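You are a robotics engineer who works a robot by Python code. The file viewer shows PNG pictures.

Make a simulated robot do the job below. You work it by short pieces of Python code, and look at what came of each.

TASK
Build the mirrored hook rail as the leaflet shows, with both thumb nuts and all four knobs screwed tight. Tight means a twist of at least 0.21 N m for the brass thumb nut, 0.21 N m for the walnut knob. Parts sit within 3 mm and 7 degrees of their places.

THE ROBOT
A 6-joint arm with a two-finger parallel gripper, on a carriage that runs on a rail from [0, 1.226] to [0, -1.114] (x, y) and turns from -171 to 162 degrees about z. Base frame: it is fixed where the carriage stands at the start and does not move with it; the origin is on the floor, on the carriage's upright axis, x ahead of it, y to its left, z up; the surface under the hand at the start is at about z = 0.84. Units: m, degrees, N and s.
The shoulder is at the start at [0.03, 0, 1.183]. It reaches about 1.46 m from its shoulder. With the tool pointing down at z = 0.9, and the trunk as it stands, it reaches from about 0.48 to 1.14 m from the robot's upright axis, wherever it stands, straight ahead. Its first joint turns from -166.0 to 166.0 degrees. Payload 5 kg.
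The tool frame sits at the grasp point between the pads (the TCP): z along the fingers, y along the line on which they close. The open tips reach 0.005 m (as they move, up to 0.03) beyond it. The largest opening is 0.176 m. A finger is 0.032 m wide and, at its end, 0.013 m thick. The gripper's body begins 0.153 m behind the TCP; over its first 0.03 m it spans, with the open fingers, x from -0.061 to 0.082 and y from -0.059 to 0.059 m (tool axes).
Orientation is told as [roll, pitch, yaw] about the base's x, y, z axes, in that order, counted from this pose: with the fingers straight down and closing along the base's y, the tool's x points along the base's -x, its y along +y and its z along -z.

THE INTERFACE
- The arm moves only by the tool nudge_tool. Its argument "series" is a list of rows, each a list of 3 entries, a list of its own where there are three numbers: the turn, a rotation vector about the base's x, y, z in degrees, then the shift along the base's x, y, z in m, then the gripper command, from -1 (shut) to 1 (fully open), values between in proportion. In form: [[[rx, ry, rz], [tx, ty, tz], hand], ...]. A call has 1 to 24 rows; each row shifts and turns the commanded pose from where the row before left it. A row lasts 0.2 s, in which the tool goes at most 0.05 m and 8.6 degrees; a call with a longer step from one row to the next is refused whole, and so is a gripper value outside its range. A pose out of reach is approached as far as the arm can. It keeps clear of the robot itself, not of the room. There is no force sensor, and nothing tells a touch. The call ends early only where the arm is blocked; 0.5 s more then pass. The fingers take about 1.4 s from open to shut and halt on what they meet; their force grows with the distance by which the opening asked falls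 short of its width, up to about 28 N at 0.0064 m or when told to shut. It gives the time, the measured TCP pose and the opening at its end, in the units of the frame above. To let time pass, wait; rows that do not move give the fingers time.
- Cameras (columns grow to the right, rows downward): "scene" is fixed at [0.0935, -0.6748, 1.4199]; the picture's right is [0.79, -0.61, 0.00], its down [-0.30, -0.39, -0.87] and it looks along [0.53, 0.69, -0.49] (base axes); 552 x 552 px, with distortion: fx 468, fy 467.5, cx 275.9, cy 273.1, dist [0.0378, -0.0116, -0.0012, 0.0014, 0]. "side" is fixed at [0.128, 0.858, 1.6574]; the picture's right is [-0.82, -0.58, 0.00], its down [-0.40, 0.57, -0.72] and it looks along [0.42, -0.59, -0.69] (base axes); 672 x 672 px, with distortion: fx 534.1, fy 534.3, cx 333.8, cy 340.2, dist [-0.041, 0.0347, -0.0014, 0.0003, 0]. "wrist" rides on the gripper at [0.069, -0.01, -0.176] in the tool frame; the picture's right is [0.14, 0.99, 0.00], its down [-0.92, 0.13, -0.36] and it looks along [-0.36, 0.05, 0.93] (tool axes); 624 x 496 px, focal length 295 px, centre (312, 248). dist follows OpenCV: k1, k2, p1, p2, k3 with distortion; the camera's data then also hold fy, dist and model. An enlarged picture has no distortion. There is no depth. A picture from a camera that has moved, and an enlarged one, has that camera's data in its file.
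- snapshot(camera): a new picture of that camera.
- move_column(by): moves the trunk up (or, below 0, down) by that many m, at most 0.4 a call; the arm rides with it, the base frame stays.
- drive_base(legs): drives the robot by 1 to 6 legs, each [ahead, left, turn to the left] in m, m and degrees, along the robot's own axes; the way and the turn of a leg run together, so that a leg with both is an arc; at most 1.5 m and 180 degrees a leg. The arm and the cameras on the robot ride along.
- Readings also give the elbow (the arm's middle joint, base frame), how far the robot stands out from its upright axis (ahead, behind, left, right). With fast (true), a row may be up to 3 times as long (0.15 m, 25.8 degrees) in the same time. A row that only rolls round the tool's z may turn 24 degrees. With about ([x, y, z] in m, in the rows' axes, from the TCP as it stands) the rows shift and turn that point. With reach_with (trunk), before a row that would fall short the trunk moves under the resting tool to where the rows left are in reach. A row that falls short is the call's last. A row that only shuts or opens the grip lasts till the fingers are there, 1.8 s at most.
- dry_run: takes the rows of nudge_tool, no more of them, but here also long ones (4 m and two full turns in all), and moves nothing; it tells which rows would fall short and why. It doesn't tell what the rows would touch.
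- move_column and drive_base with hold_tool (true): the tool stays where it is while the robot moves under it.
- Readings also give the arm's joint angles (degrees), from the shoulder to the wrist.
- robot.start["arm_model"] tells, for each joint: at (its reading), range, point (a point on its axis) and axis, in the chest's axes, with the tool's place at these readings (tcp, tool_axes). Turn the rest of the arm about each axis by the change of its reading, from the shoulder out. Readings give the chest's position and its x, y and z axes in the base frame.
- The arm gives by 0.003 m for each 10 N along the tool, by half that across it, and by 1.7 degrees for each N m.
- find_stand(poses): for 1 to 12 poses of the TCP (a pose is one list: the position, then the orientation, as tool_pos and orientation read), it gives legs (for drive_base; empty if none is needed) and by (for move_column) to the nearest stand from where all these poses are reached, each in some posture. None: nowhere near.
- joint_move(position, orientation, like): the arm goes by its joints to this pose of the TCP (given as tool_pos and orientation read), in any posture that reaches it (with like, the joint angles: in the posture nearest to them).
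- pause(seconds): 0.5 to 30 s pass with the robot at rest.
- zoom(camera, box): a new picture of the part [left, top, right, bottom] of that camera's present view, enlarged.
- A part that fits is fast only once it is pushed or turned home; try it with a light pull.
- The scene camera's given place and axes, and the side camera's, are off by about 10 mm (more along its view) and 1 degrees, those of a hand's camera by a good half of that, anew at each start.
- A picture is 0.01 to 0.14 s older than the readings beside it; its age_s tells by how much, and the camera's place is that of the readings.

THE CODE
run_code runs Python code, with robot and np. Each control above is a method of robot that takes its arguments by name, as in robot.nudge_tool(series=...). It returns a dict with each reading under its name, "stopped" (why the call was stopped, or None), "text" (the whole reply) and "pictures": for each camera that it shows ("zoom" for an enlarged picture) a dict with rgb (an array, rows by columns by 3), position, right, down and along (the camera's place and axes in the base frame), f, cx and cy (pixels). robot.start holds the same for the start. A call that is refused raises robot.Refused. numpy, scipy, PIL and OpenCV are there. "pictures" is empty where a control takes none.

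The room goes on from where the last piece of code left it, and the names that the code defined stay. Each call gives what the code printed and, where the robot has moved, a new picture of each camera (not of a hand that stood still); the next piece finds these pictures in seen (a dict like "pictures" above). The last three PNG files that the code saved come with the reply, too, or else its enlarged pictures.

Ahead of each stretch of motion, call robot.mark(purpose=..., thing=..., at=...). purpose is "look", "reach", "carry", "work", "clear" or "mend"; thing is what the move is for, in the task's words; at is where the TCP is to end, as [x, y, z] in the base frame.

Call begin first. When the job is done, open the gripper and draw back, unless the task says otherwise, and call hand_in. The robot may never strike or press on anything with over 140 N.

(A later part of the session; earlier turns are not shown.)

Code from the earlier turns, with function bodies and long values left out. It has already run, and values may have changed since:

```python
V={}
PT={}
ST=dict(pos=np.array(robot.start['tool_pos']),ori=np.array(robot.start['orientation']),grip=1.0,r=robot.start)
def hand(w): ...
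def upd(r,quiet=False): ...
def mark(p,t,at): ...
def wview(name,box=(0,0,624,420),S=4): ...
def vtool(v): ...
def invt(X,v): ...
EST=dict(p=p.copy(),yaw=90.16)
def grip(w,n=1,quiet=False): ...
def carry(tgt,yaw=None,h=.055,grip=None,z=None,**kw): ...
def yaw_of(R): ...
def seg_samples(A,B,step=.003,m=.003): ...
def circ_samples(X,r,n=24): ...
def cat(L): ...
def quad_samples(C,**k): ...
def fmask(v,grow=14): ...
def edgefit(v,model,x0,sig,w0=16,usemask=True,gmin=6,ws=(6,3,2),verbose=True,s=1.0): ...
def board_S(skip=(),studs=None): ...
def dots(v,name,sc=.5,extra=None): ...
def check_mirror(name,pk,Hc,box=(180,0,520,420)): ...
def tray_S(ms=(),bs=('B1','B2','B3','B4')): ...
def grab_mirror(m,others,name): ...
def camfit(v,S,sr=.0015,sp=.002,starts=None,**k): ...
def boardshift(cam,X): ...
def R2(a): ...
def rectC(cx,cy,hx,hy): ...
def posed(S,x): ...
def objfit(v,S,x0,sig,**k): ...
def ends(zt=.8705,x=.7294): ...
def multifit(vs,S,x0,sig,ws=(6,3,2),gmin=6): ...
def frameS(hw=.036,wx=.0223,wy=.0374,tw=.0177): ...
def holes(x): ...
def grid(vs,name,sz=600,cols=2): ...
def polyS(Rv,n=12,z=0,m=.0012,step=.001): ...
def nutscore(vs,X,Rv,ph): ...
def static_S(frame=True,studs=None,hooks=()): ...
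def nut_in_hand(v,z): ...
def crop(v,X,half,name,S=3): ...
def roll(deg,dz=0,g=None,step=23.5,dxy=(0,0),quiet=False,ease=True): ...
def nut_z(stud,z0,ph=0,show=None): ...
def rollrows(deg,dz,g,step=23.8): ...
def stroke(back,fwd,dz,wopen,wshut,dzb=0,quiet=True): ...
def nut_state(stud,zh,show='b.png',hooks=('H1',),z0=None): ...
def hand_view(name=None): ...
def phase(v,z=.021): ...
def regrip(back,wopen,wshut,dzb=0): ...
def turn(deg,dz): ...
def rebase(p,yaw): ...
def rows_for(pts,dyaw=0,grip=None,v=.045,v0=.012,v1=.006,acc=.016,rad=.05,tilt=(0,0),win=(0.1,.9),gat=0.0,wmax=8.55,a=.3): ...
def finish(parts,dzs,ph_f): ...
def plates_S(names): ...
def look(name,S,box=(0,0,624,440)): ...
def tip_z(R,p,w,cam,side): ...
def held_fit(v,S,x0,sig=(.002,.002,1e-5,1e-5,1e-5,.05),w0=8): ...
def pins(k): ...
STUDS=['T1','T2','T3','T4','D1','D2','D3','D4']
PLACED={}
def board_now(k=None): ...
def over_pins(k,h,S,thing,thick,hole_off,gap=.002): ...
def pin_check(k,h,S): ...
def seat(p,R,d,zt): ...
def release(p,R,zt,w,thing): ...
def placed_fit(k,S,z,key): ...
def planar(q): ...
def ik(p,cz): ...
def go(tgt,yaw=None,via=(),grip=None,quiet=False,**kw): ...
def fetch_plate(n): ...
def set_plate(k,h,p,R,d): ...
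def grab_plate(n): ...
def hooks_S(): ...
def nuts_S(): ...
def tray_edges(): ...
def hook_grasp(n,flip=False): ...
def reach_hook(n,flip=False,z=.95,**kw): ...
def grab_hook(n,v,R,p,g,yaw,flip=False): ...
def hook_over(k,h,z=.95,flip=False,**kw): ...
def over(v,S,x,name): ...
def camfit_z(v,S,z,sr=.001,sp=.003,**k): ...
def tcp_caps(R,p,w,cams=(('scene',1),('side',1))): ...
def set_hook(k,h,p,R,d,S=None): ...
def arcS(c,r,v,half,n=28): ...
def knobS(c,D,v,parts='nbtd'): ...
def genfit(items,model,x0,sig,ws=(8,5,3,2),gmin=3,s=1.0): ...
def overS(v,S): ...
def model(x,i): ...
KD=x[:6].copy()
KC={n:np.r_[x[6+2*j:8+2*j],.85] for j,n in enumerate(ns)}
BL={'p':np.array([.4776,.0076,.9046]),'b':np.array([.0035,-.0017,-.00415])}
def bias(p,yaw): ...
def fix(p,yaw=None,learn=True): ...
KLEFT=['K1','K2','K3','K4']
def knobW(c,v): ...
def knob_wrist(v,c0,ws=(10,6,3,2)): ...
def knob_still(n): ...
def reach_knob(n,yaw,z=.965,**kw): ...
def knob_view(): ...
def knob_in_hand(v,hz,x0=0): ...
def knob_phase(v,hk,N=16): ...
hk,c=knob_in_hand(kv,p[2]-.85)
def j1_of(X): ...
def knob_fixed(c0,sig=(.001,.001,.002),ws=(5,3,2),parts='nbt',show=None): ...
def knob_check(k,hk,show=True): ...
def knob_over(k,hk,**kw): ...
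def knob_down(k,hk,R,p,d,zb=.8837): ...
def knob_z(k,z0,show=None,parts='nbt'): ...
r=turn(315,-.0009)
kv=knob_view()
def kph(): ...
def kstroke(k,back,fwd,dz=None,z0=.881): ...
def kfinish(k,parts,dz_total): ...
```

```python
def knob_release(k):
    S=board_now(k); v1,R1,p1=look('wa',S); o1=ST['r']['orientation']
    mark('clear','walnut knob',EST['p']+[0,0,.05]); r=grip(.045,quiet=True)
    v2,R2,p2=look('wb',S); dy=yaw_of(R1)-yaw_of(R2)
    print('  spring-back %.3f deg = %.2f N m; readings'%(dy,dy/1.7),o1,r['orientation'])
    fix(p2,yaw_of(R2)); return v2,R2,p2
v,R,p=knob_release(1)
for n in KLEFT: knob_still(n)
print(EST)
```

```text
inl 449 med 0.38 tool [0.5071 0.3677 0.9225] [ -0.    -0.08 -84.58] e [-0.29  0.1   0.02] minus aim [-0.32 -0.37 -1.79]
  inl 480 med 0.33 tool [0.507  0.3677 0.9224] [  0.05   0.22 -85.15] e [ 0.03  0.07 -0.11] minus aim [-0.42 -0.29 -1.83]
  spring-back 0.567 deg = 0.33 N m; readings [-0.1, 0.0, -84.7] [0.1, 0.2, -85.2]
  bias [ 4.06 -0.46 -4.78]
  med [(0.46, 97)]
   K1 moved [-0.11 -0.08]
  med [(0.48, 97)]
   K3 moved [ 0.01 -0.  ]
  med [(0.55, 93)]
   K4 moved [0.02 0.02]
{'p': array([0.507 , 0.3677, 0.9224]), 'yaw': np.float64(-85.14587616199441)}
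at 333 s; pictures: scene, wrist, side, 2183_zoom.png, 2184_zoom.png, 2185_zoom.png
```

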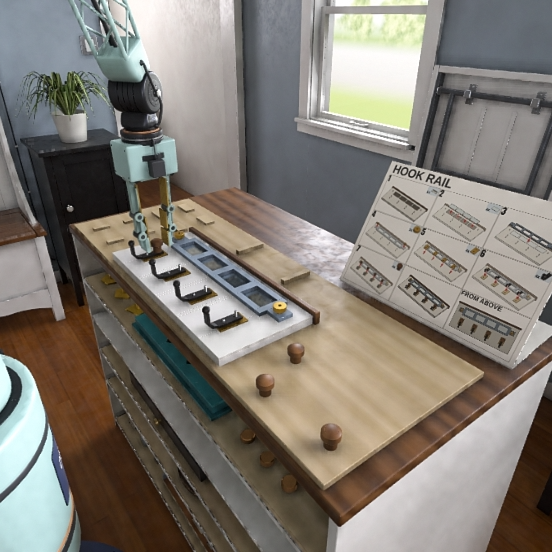

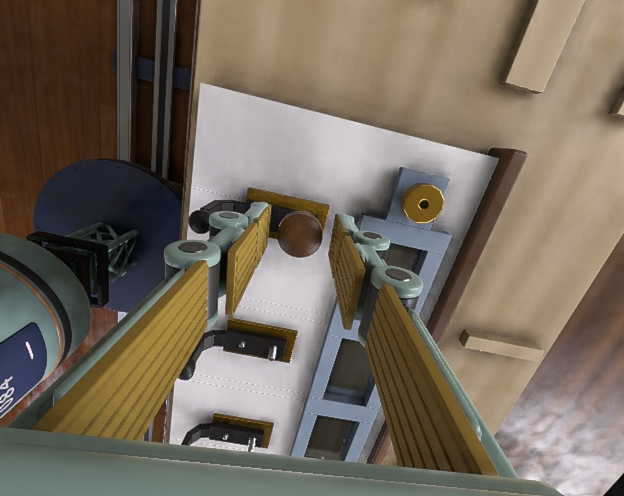

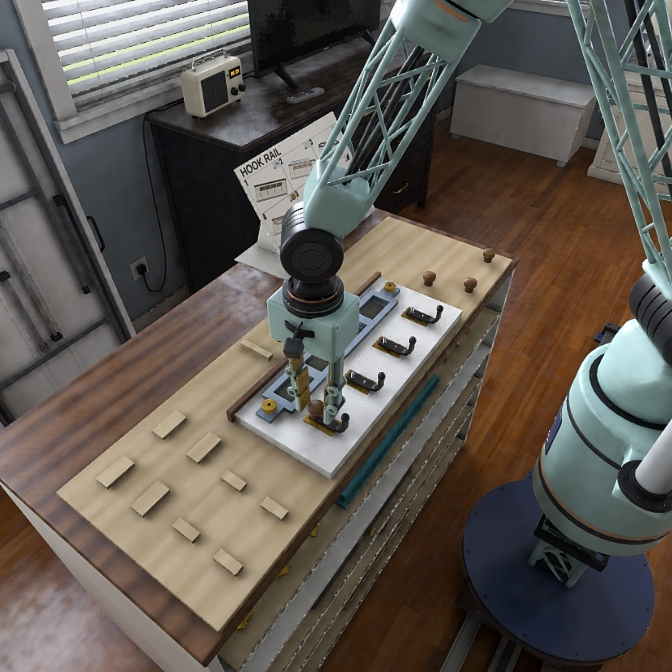

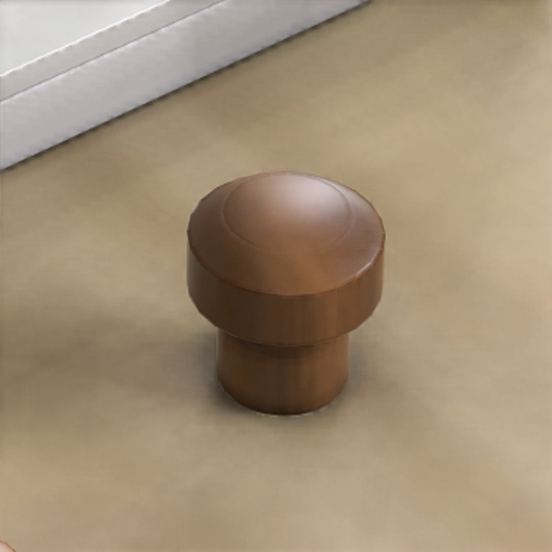

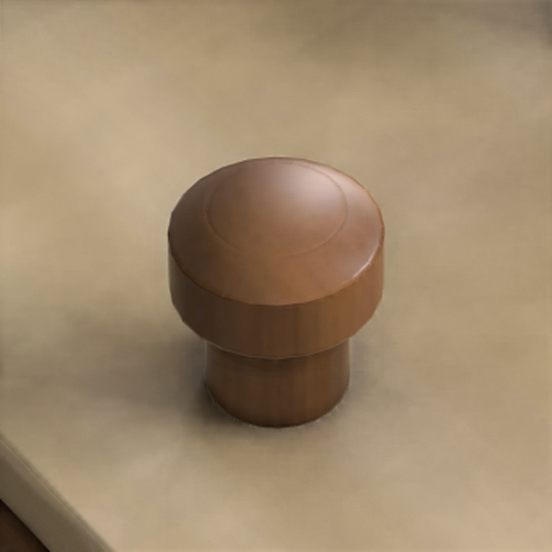

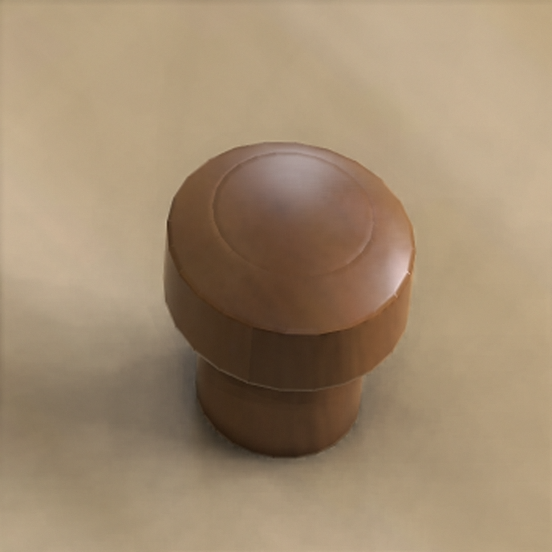

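```python
BL['b']=np.array([.0041,-.0003,-.0039]); KN={1:'done'}
def board_now(k=None):
    return cat([static_S(studs=[s for s in STUDS if s[1]!=str(k) and not(s[0]=='T' and int(s[1]) in KN)])]+[posed(S,x) for S,x in PLACED.values()])
v,R,p,c=reach_knob('K1',60,z=.975,win=(.1,.88),a=.15)
```

```text
t 338.3 pos [0.5409, -0.1395, 0.9043] ori [0.0, -0.1, 60.3] w 0.045 j [15.4, 26.7, 0.0, 134.0, 0.3, 19.3, -76.1] 
t 338.9 pos [0.5403, -0.1402, 0.8963] ori [-0.1, -0.1, 60.2] w 0.045 j [15.4, 27.6, 0.0, 134.4, 0.3, 17.9, -76.0] 
   reading - aim (mm) [ 0.4 -0.9  2.7]
  inl 174 med 0.32 tool [ 0.5401 -0.1404  0.8951] [-0.23  0.15 60.44] e [-0.28  0.01  0.03] minus aim [0.68 1.03 0.07]
  med [(0.5, 78)]
  knob by wrist - stored [0.38 0.06 0.  ] in tool [ 0.87 -0.03 45.07]
at 339 s; pictures: scene, wrist, side, a.png, b.png
```

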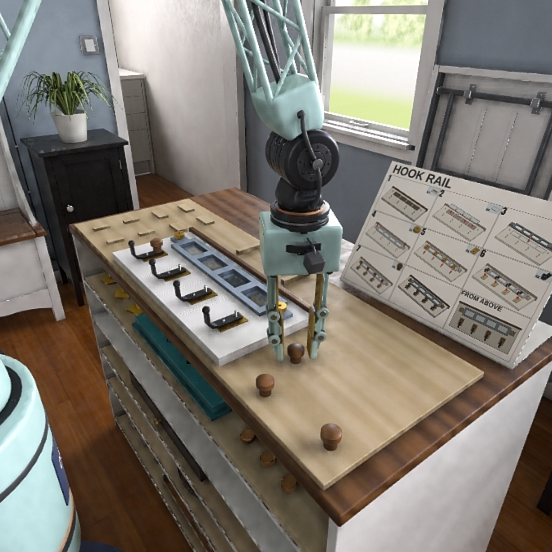

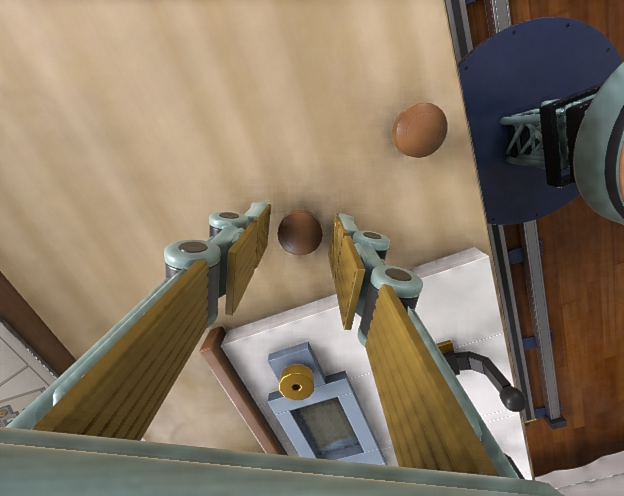

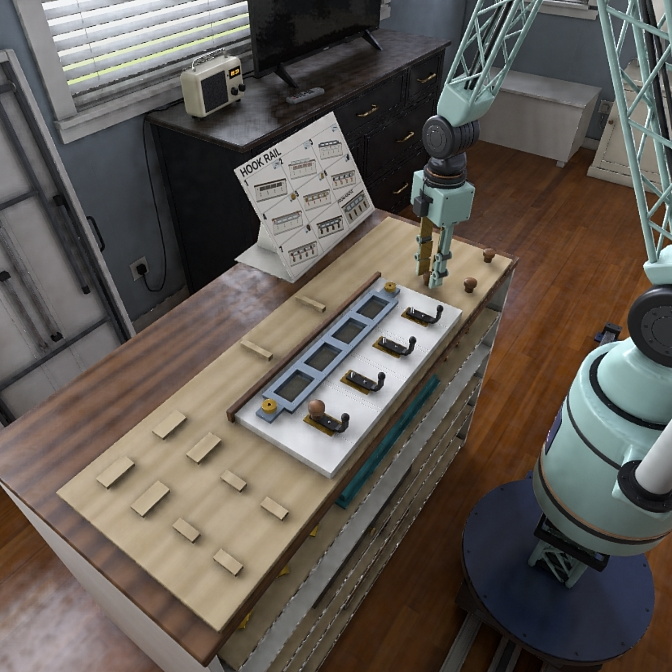

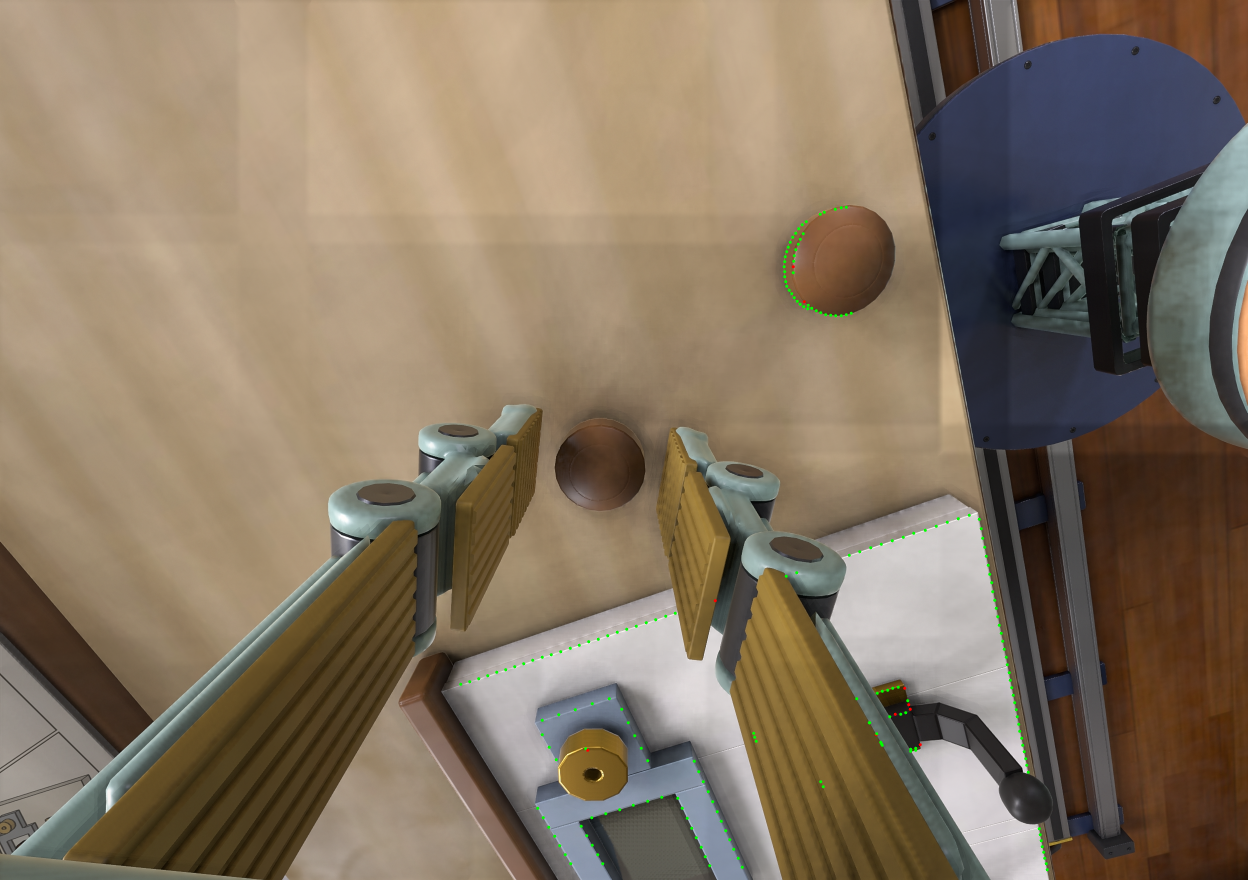

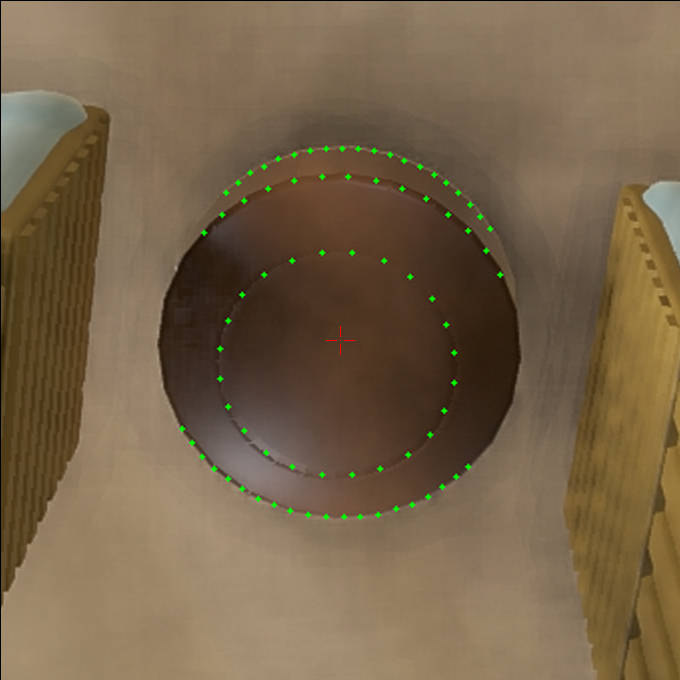

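```python
def grab_knob(n,v,R,p,c):
    global hk
    fix(p,yaw_of(R)); e=invt(c,v); assert np.abs(e[:2]).max()<.005
    if abs(e[0])>.0005 or abs(e[1])>.0015:
        t=np.r_[c[:2],min(p[2],.8942)]; go(t,grip=hand(.038),v0=.002,v1=.002,quiet=True)
    r=grip(.021); assert abs(r['grip_width']-.0307)<.0015
    v=wview('wk',(0,0,624,440)); S=cat([board_now()]+[knobS(KC[m],KD,v,'bt') for m in KLEFT if m!=n]); R,p=camfit(v,S,usemask=False,sr=.001)
    z=p[2] if abs(p[2]-EST['p'][2])<.0015 else EST['p'][2]
    hk,_=knob_in_hand(knob_view(),z-.85); print('  in hand',(hk*1e3).round(2)); KLEFT.remove(n); return hk
hk=grab_knob('K1',v,R,p,c)
BL['p']=np.array([.507,.3677,.94]); BL['b']=np.array([.0041,-.0003,-.0035])
v,R,p,d=knob_over(2,hk,win=(.08,.88),a=.15)
```

```text
bias [ 4.28 -1.56 -3.32]
t 340.3 pos [0.5402, -0.1413, 0.8935] ori [-0.1, -0.1, 60.2] w 0.0306 j [15.5, 27.7, 0.0, 134.5, 0.3, 17.8, -76.1] 
  inl 196 med 0.45 tool [ 0.5393 -0.141   0.8935] [-0.18  0.01 60.39] e [-0.19  0.03  0.06] minus aim [-0.57  0.31 -0.69]
  med [(0.73, 77)]
  in hand [ 0.19  0.02 43.51]
t 345.1 pos [0.5058, 0.2448, 0.9393] ori [0.2, 0.1, -169.2] w 0.0306 j [-27.3, 23.7, 0.0, 132.0, -0.2, 24.3, -163.2] 
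   reading - aim (mm) [-1.2 -2.2 -0.3]
  inl 750 med 0.46 tool [0.5066 0.247  0.9391] [  -0.06   -0.08 -169.24] e [ 0.2   0.12 -0.04] minus aim [-0.13 -0.67 -0.46]
  med [(0.82, 68)]
  in hand [ 0.1  -0.26 43.51] knob foot - stud top [-0.34 -0.38  2.54]
  med [(0.61, 63), (0.94, 43)]
  fixed cams - wrist [0.27 0.04 0.36]
at 345 s; pictures: scene, wrist, side, a.png, b.png
```

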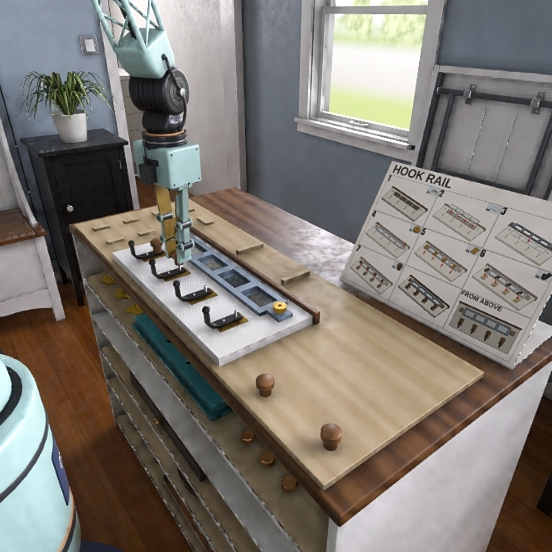

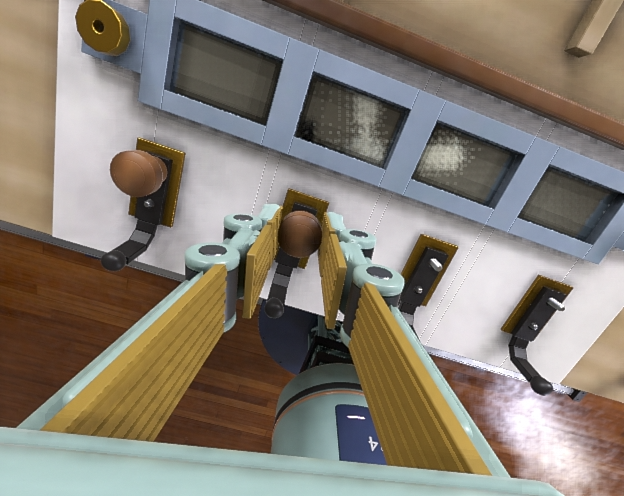

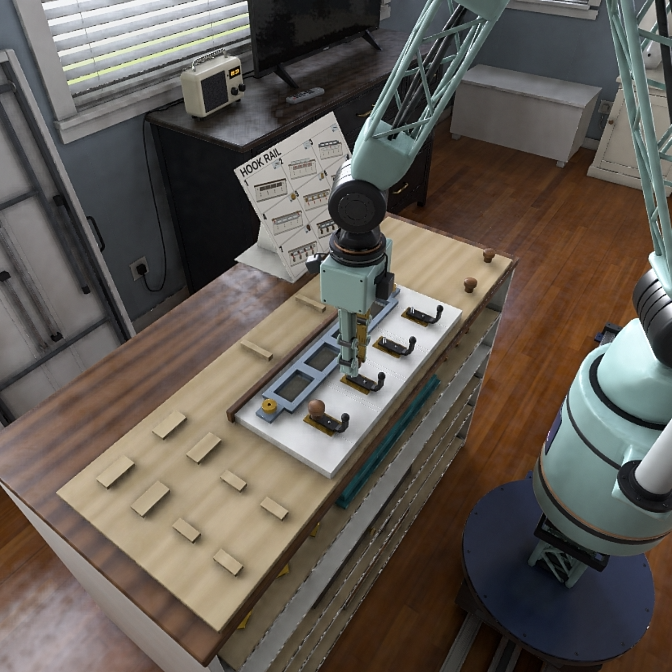

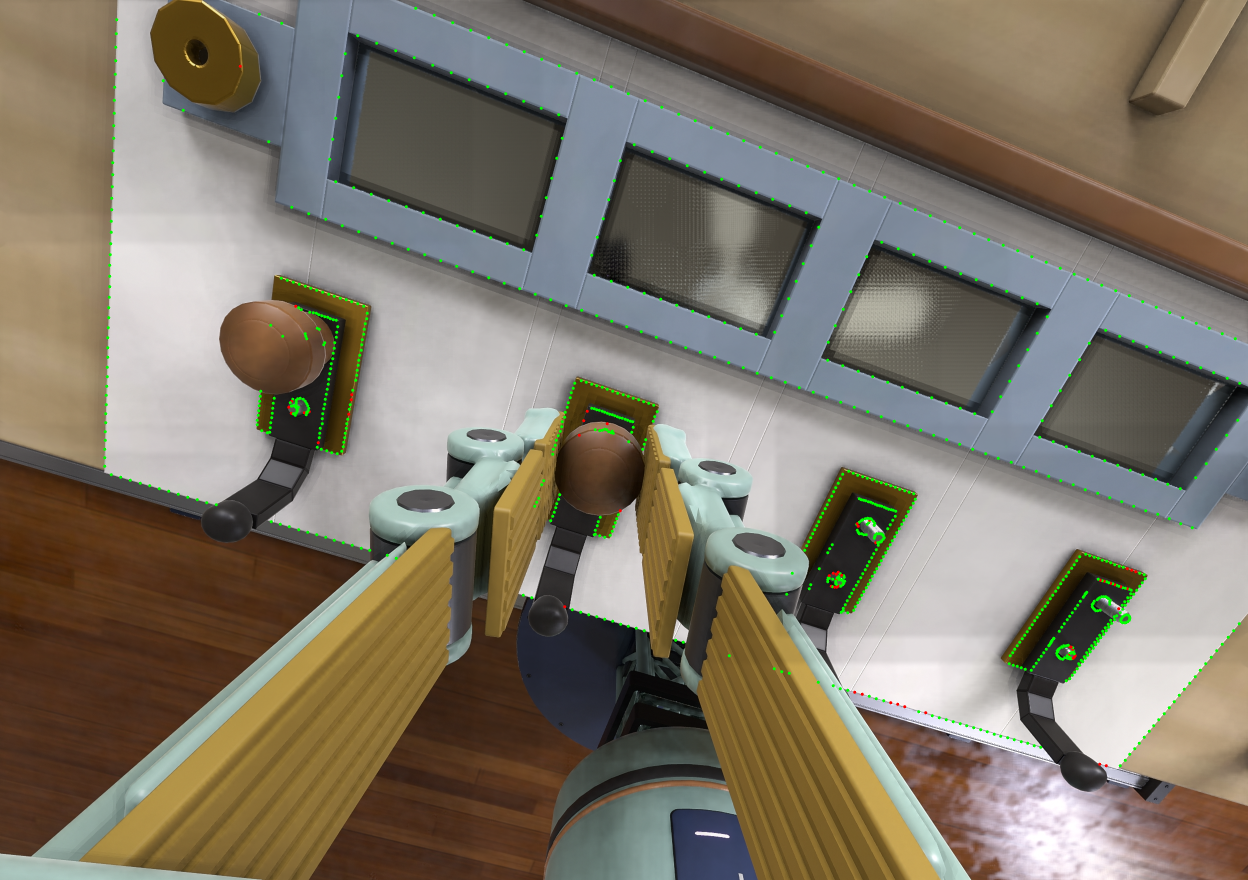

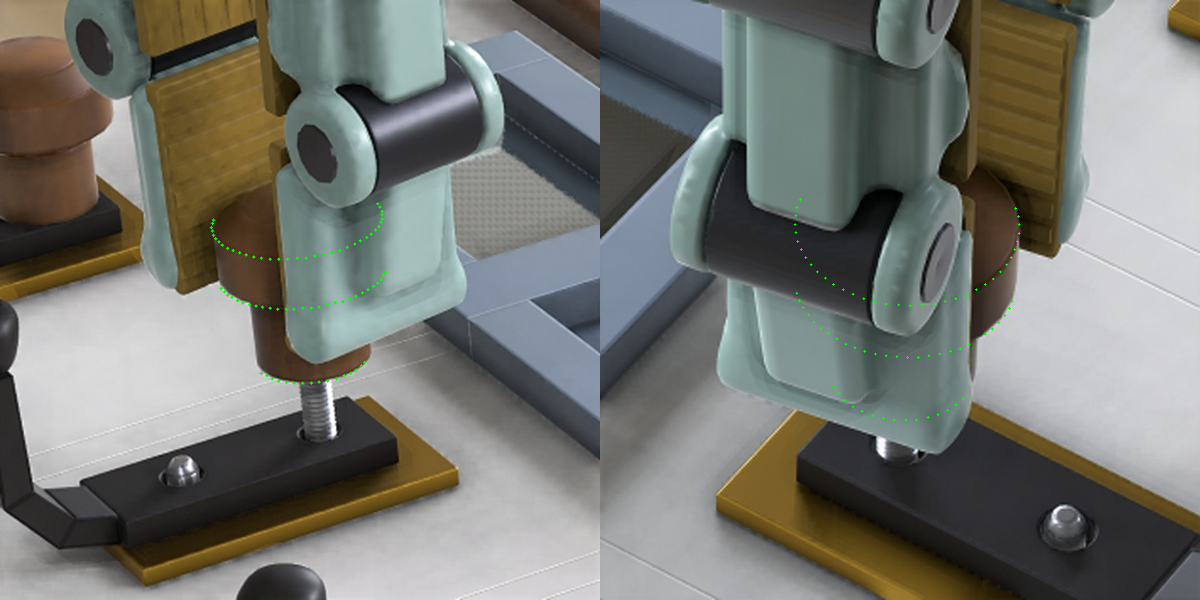

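```python
v,R,p,d=knob_down(2,hk,R,p,d,zb=.8826)
assert d[2]<-.0082 and np.abs(d[:2]).max()<.001
k=2; T=PT['T2t']; fix(p,yaw_of(R),learn=False)
mark('work','walnut knob',np.r_[T[:2],.8797+hk[2]])
a=kph(); r=turn(332,-.0010); upd(r); print(a,kph())
knob_z(2,.883,'b.png')
```

```text
bias [ 3.85 -1.51 -3.84]
t 346.6 pos [0.5077, 0.2462, 0.9269] ori [0.1, 0.1, -169.2] w 0.0306 j [-27.4, 24.8, 0.0, 132.4, -0.1, 22.8, -163.2] 
   reading - aim (mm) [ 0.8 -1.2  0.8]
  inl 705 med 0.52 tool [0.5069 0.2474 0.9273] [  -0.12    0.02 -169.26] e [0.22 0.   0.1 ] minus aim [-0.03 -0.03  1.19]
  med [(0.79, 70)]
  in hand [ 0.1  -0.12 43.51] knob foot - stud top [ 0.07 -0.11 -9.21]
  med [(0.63, 65), (0.7, 46)]
  fixed cams - wrist [ 0.1  -0.15 -0.09] gap to hook 4.01
  med [(0.69, 70)]
t 350.9 pos [0.5077, 0.2465, 0.9275] ori [0.2, -0.1, -141.0] w 0.0306 j [-27.4, 24.9, 0.0, 132.3, -0.5, 22.8, 169.0] 
  med [(0.86, 76)]
-1.75 -2.25
  gap to hook (mm): scene 3.2 side 0.3 both 3.3
at 351 s; pictures: scene, wrist, side, b.png
```

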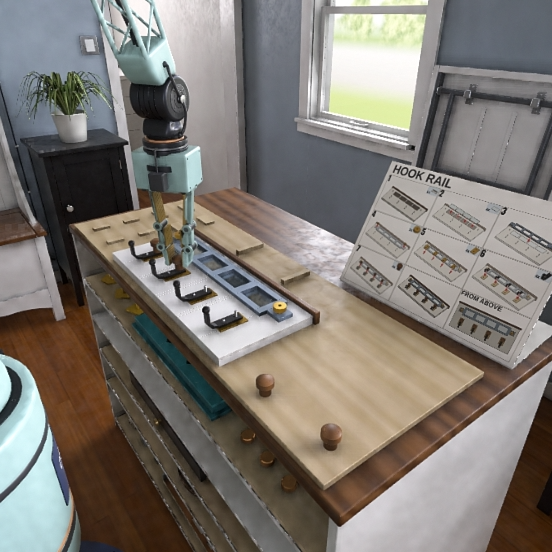

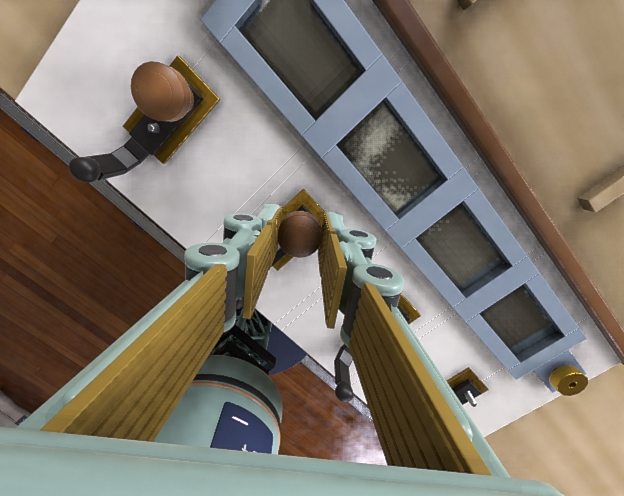

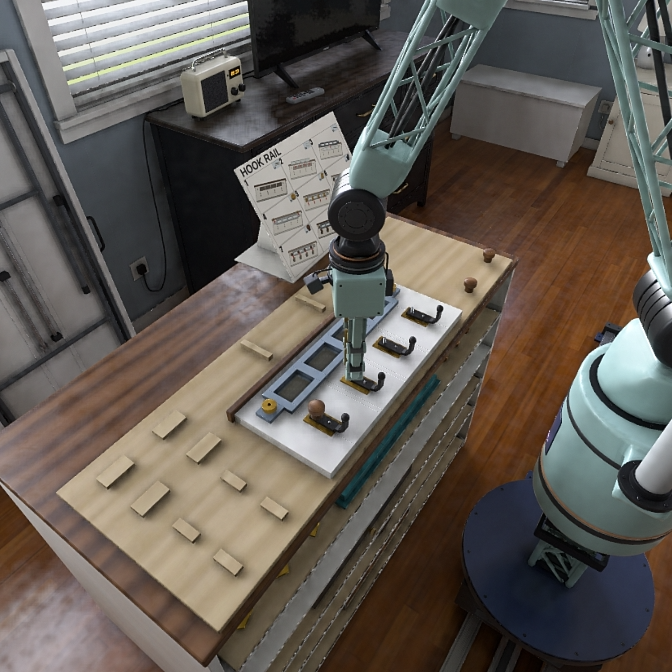

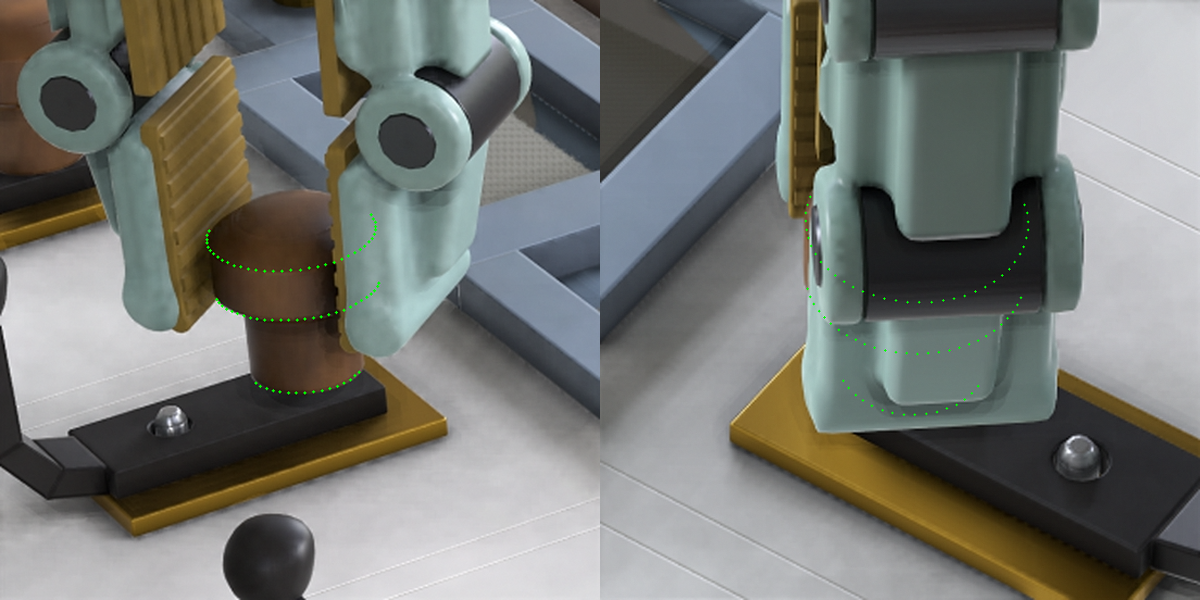

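```python
for i in range(3):
    z,a,b=kstroke(2,337,337,dz=-.0008)
    assert abs((a-b+7.5)%15-7.5)<1.5 or i==2
```

```text
med [(0.76, 66)]
  med [(0.62, 59)]
t 361.4 w 0.0306 0.0306 j7 169.2 phase 5.0 5.0 None
  gap to hook (mm): scene 2.3 side -2.4 both 2.4
  med [(0.38, 52)]
  med [(0.43, 55)]
t 371.5 w 0.0306 0.0306 j7 169.3 phase -2.25 -2.0 None
  gap to hook (mm): scene 1.3 side 0.5 both 1.4
  med [(0.57, 55)]
  med [(0.49, 52)]
t 381.9 w 0.0302 0.0302 j7 169.0 phase 5.0 4.75 None
  gap to hook (mm): scene 0.5 side -0.4 both 0.5
at 382 s; pictures: scene, wrist, side, b.png
```

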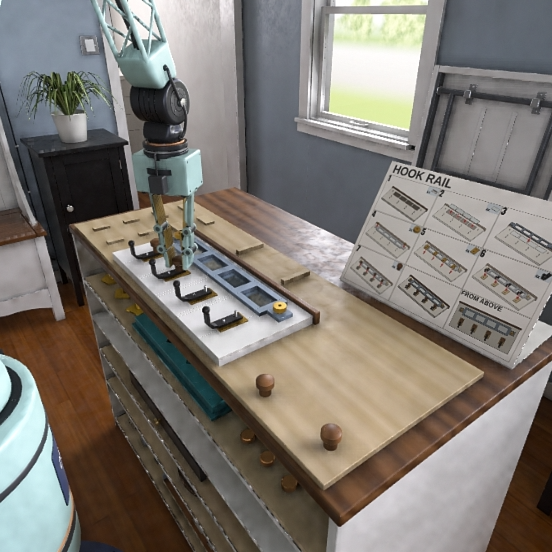

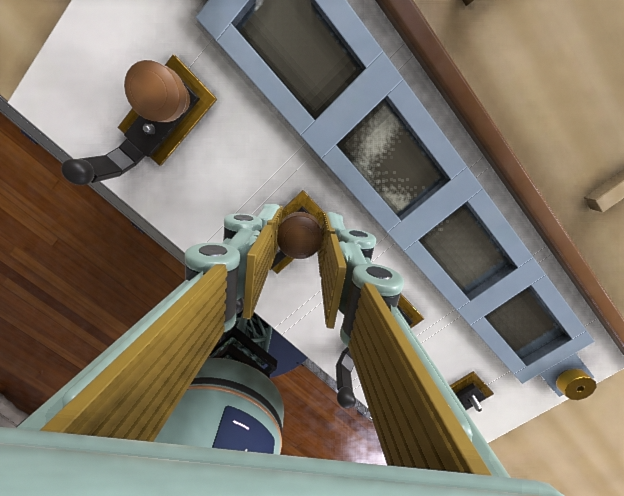

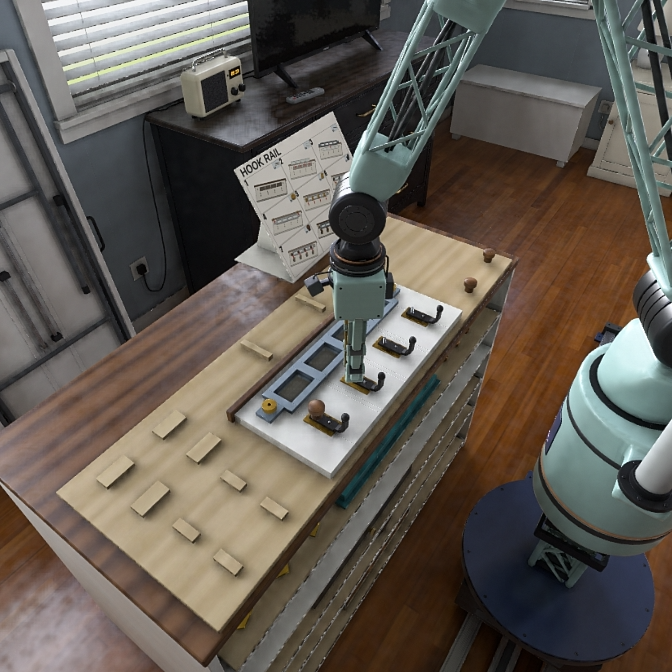

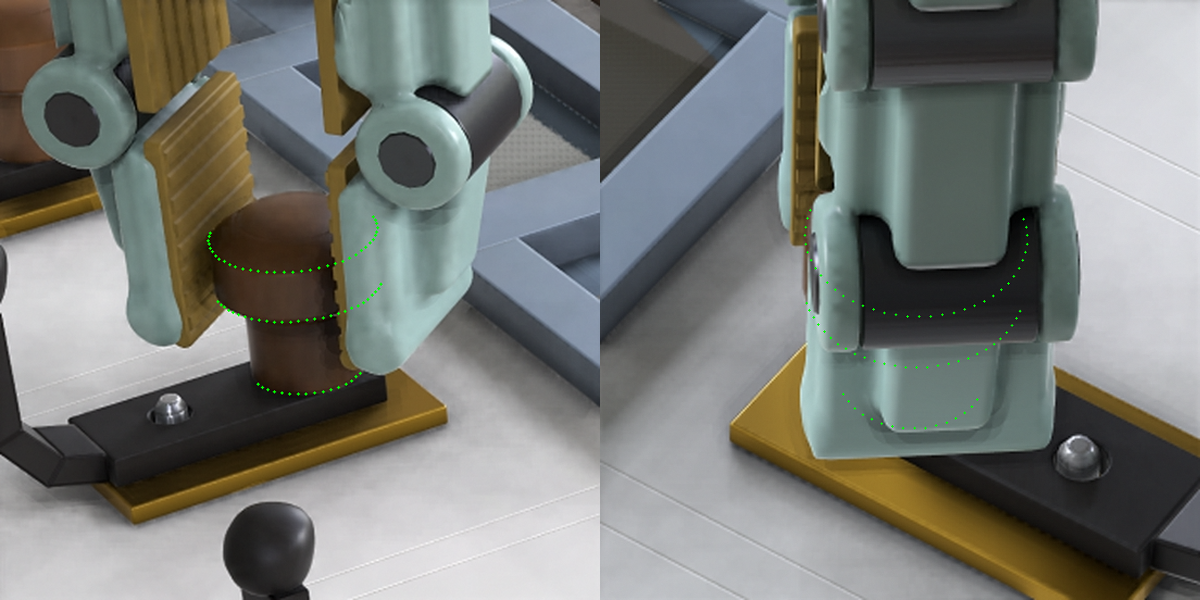

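```python
def kph():
    kv=knob_view(); R,p=vtool(kv)
    x=genfit([kv],lambda x,i:knobW(x,kv),p+R@[0,0,HZ['z']],[.002,.002,.002],ws=(10,6,3,2),gmin=1.2); h_=invt(x,kv); HZ['z']=h_[2]; V['kv']=kv
    return knob_phase(kv,h_,24)[0]
HZ={'z':.041}; print(kph(),HZ)
regrip(247,.039,.021,dzb=.001)
ok=kfinish(2,[172,37,37],.0002); print(ok,HZ); knob_z(2,.881,'b.png')
```

```text
med [(0.4, 77)]
5.75 {'z': np.float64(0.039171286961855636)}
  med [(0.42, 73)]
start 0.0302 -1.5
  med [(0.22, 73)]
389.0 turned 172 w 0.031 yaw -65.9 j7 93.9 phase -6.75 slipped in part None
  med [(0.4, 75)]
390.0 turned 37 w 0.031 yaw -103.1 j7 131.2 phase 0.0 STILL None
True {'z': np.float64(0.03973680292292984)}
  gap to hook (mm): scene 0.1 side 0.8 both 0.1
at 390 s; pictures: scene, wrist, side, b.png
```

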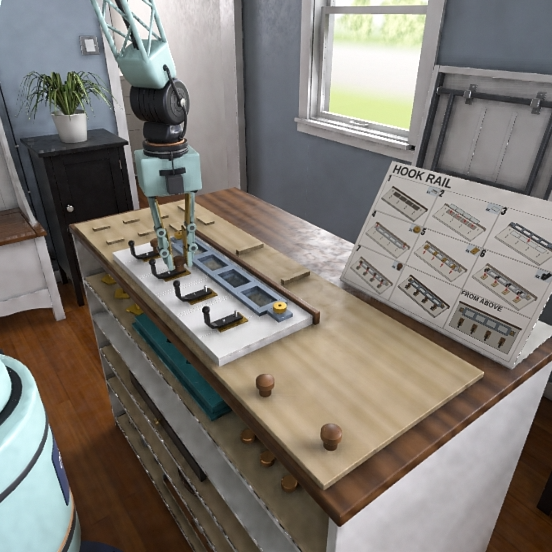

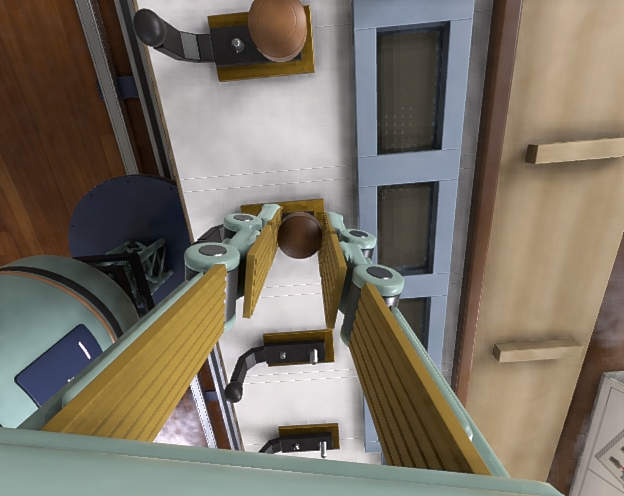

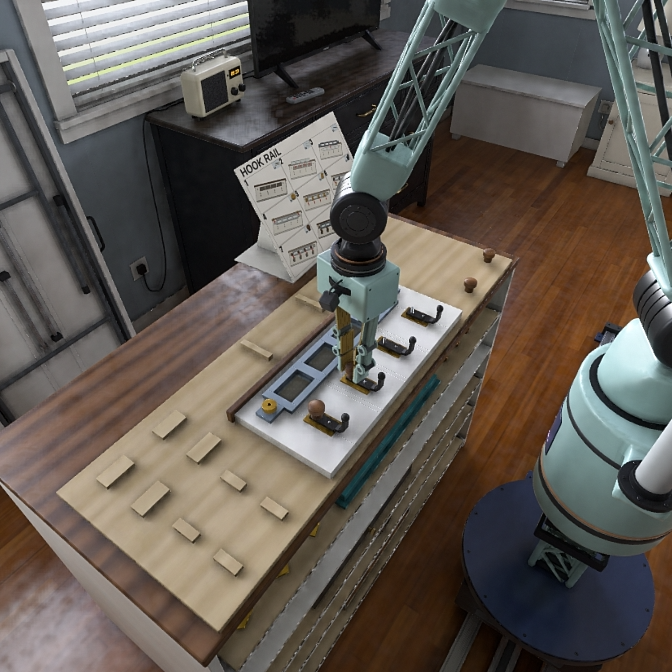

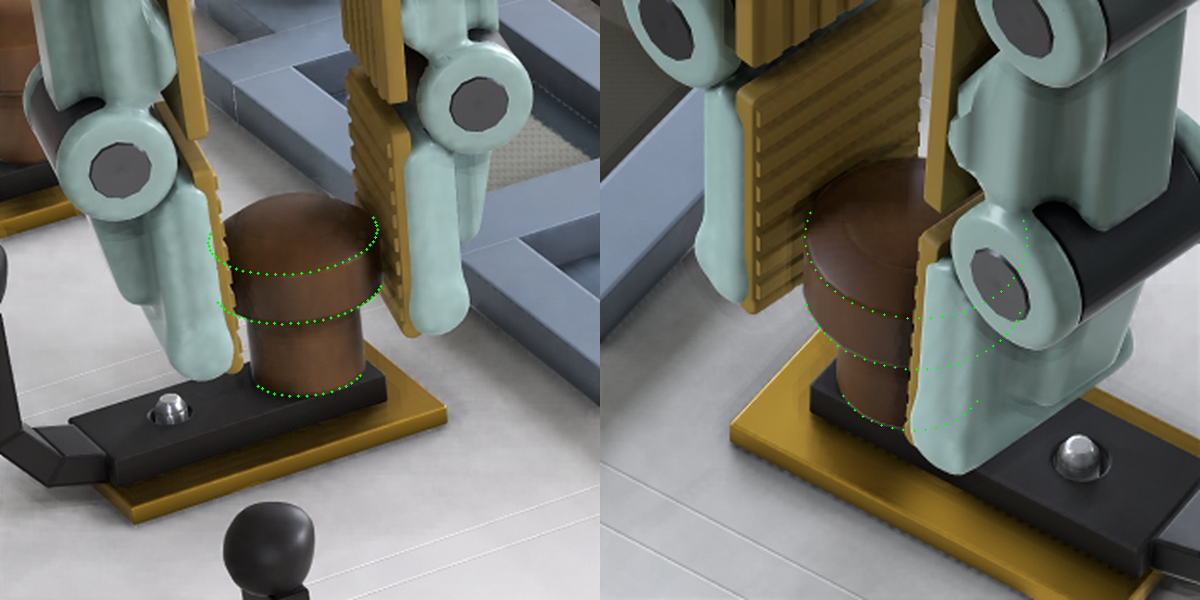

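```python
v,R,p=knob_release(2); KN[2]='done'
for n in KLEFT: knob_still(n)
dots(v,'a.png'); print(EST)
```

```text
inl 490 med 0.46 tool [0.507  0.2475 0.9206] [   0.06    0.05 -102.92] e [0.32 0.01 0.08] minus aim [ 0.12  0.09 -4.06]
  inl 501 med 0.42 tool [0.5072 0.2475 0.9215] [   0.29    0.2  -103.05] e [0.06 0.12 0.07] minus aim [ 0.35  0.15 -3.23]
  spring-back 0.134 deg = 0.08 N m; readings [0.1, -0.1, -103.1] [0.2, 0.1, -103.2]
  bias [ 4.17 -1.38 -5.88]
  med [(0.41, 99)]
   K3 moved [-0.  0.]
  med [(0.51, 93)]
   K4 moved [0.03 0.02]
{'p': array([0.5072, 0.2475, 0.9215]), 'yaw': np.float64(-103.05493664903699)}
at 391 s; pictures: scene, wrist, side, a.png
```

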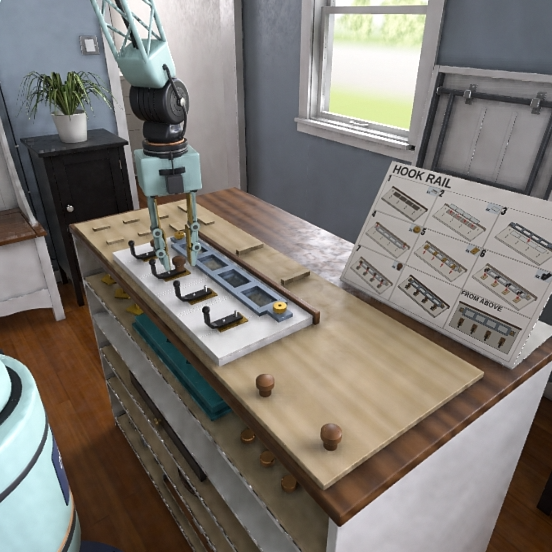

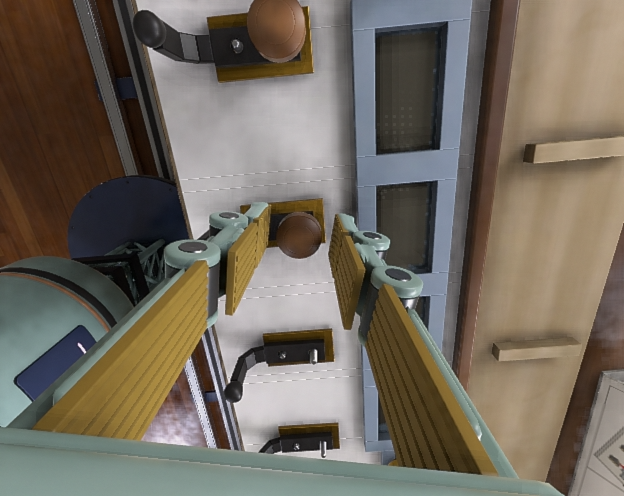

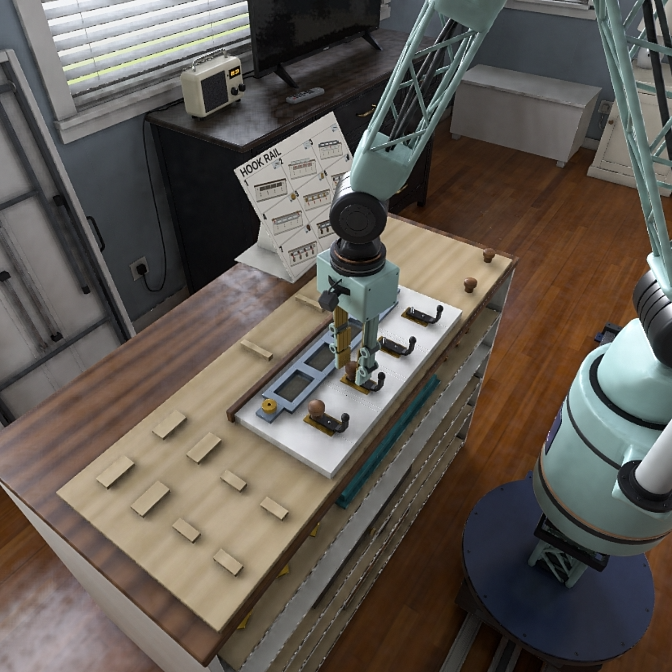

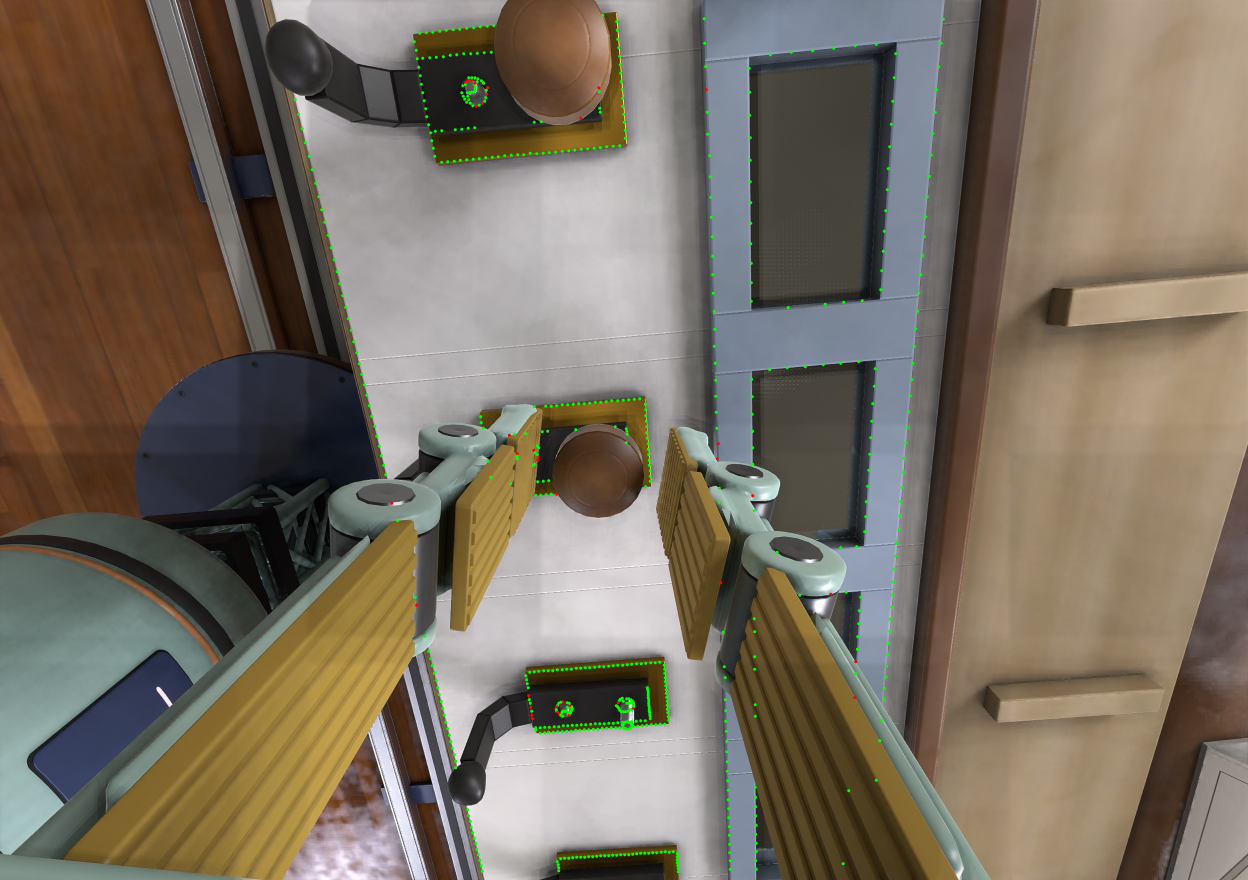

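```python
BL['p']=np.array([.5401,-.1404,.8951]); BL['b']=np.array([.0040,-.0016,-.0035])
def reach_knob(n,yaw,z=.965,**kw):
    g=KC[n]+[0,0,.044]; mark('reach','walnut knob',g)
    carry(g+[0,0,.001],yaw=yaw,z=z,grip=hand(.045),gat=.3,v1=.003,rad=.035,**kw)
    v=wview('wk',(0,0,624,440)); S=cat([board_now()]+[knobS(KC[m],KD,v,'bt') for m in KLEFT if m!=n])
    R,p=camfit(v,S,usemask=False,sr=.001); dots(v,'a.png')
    c=knob_wrist(v,KC[n]); print('  knob by wrist - stored',((c-KC[n])*1e3).round(2),'in tool',(invt(c,v)*1e3).round(2))
    crop(overS(v,knobW(c,v)),c+[0,0,.025],170,'b.png',2)
    return v,R,p,c
v,R,p,c=reach_knob('K3',40,z=.975,win=(.1,.9),a=.1)
```

```text
t 395.9 pos [0.4463, -0.1757, 0.8935] ori [0.0, 0.1, 39.5] w 0.0451 j [22.8, 24.8, 0.0, 143.5, -0.3, 11.8, -62.0] 
   reading - aim (mm) [ 0.  -0.6  0.9]
  inl 176 med 0.23 tool [ 0.446  -0.176   0.8921] [ 0.15  0.01 39.72] e [ 0.1  -0.    0.19] minus aim [-0.1  -0.61 -2.88]
  med [(0.5, 72)]
  knob by wrist - stored [-0.14 -0.29  0.  ] in tool [-0.18  0.16 42.12]
at 396 s; pictures: scene, wrist, side, a.png, b.png
```

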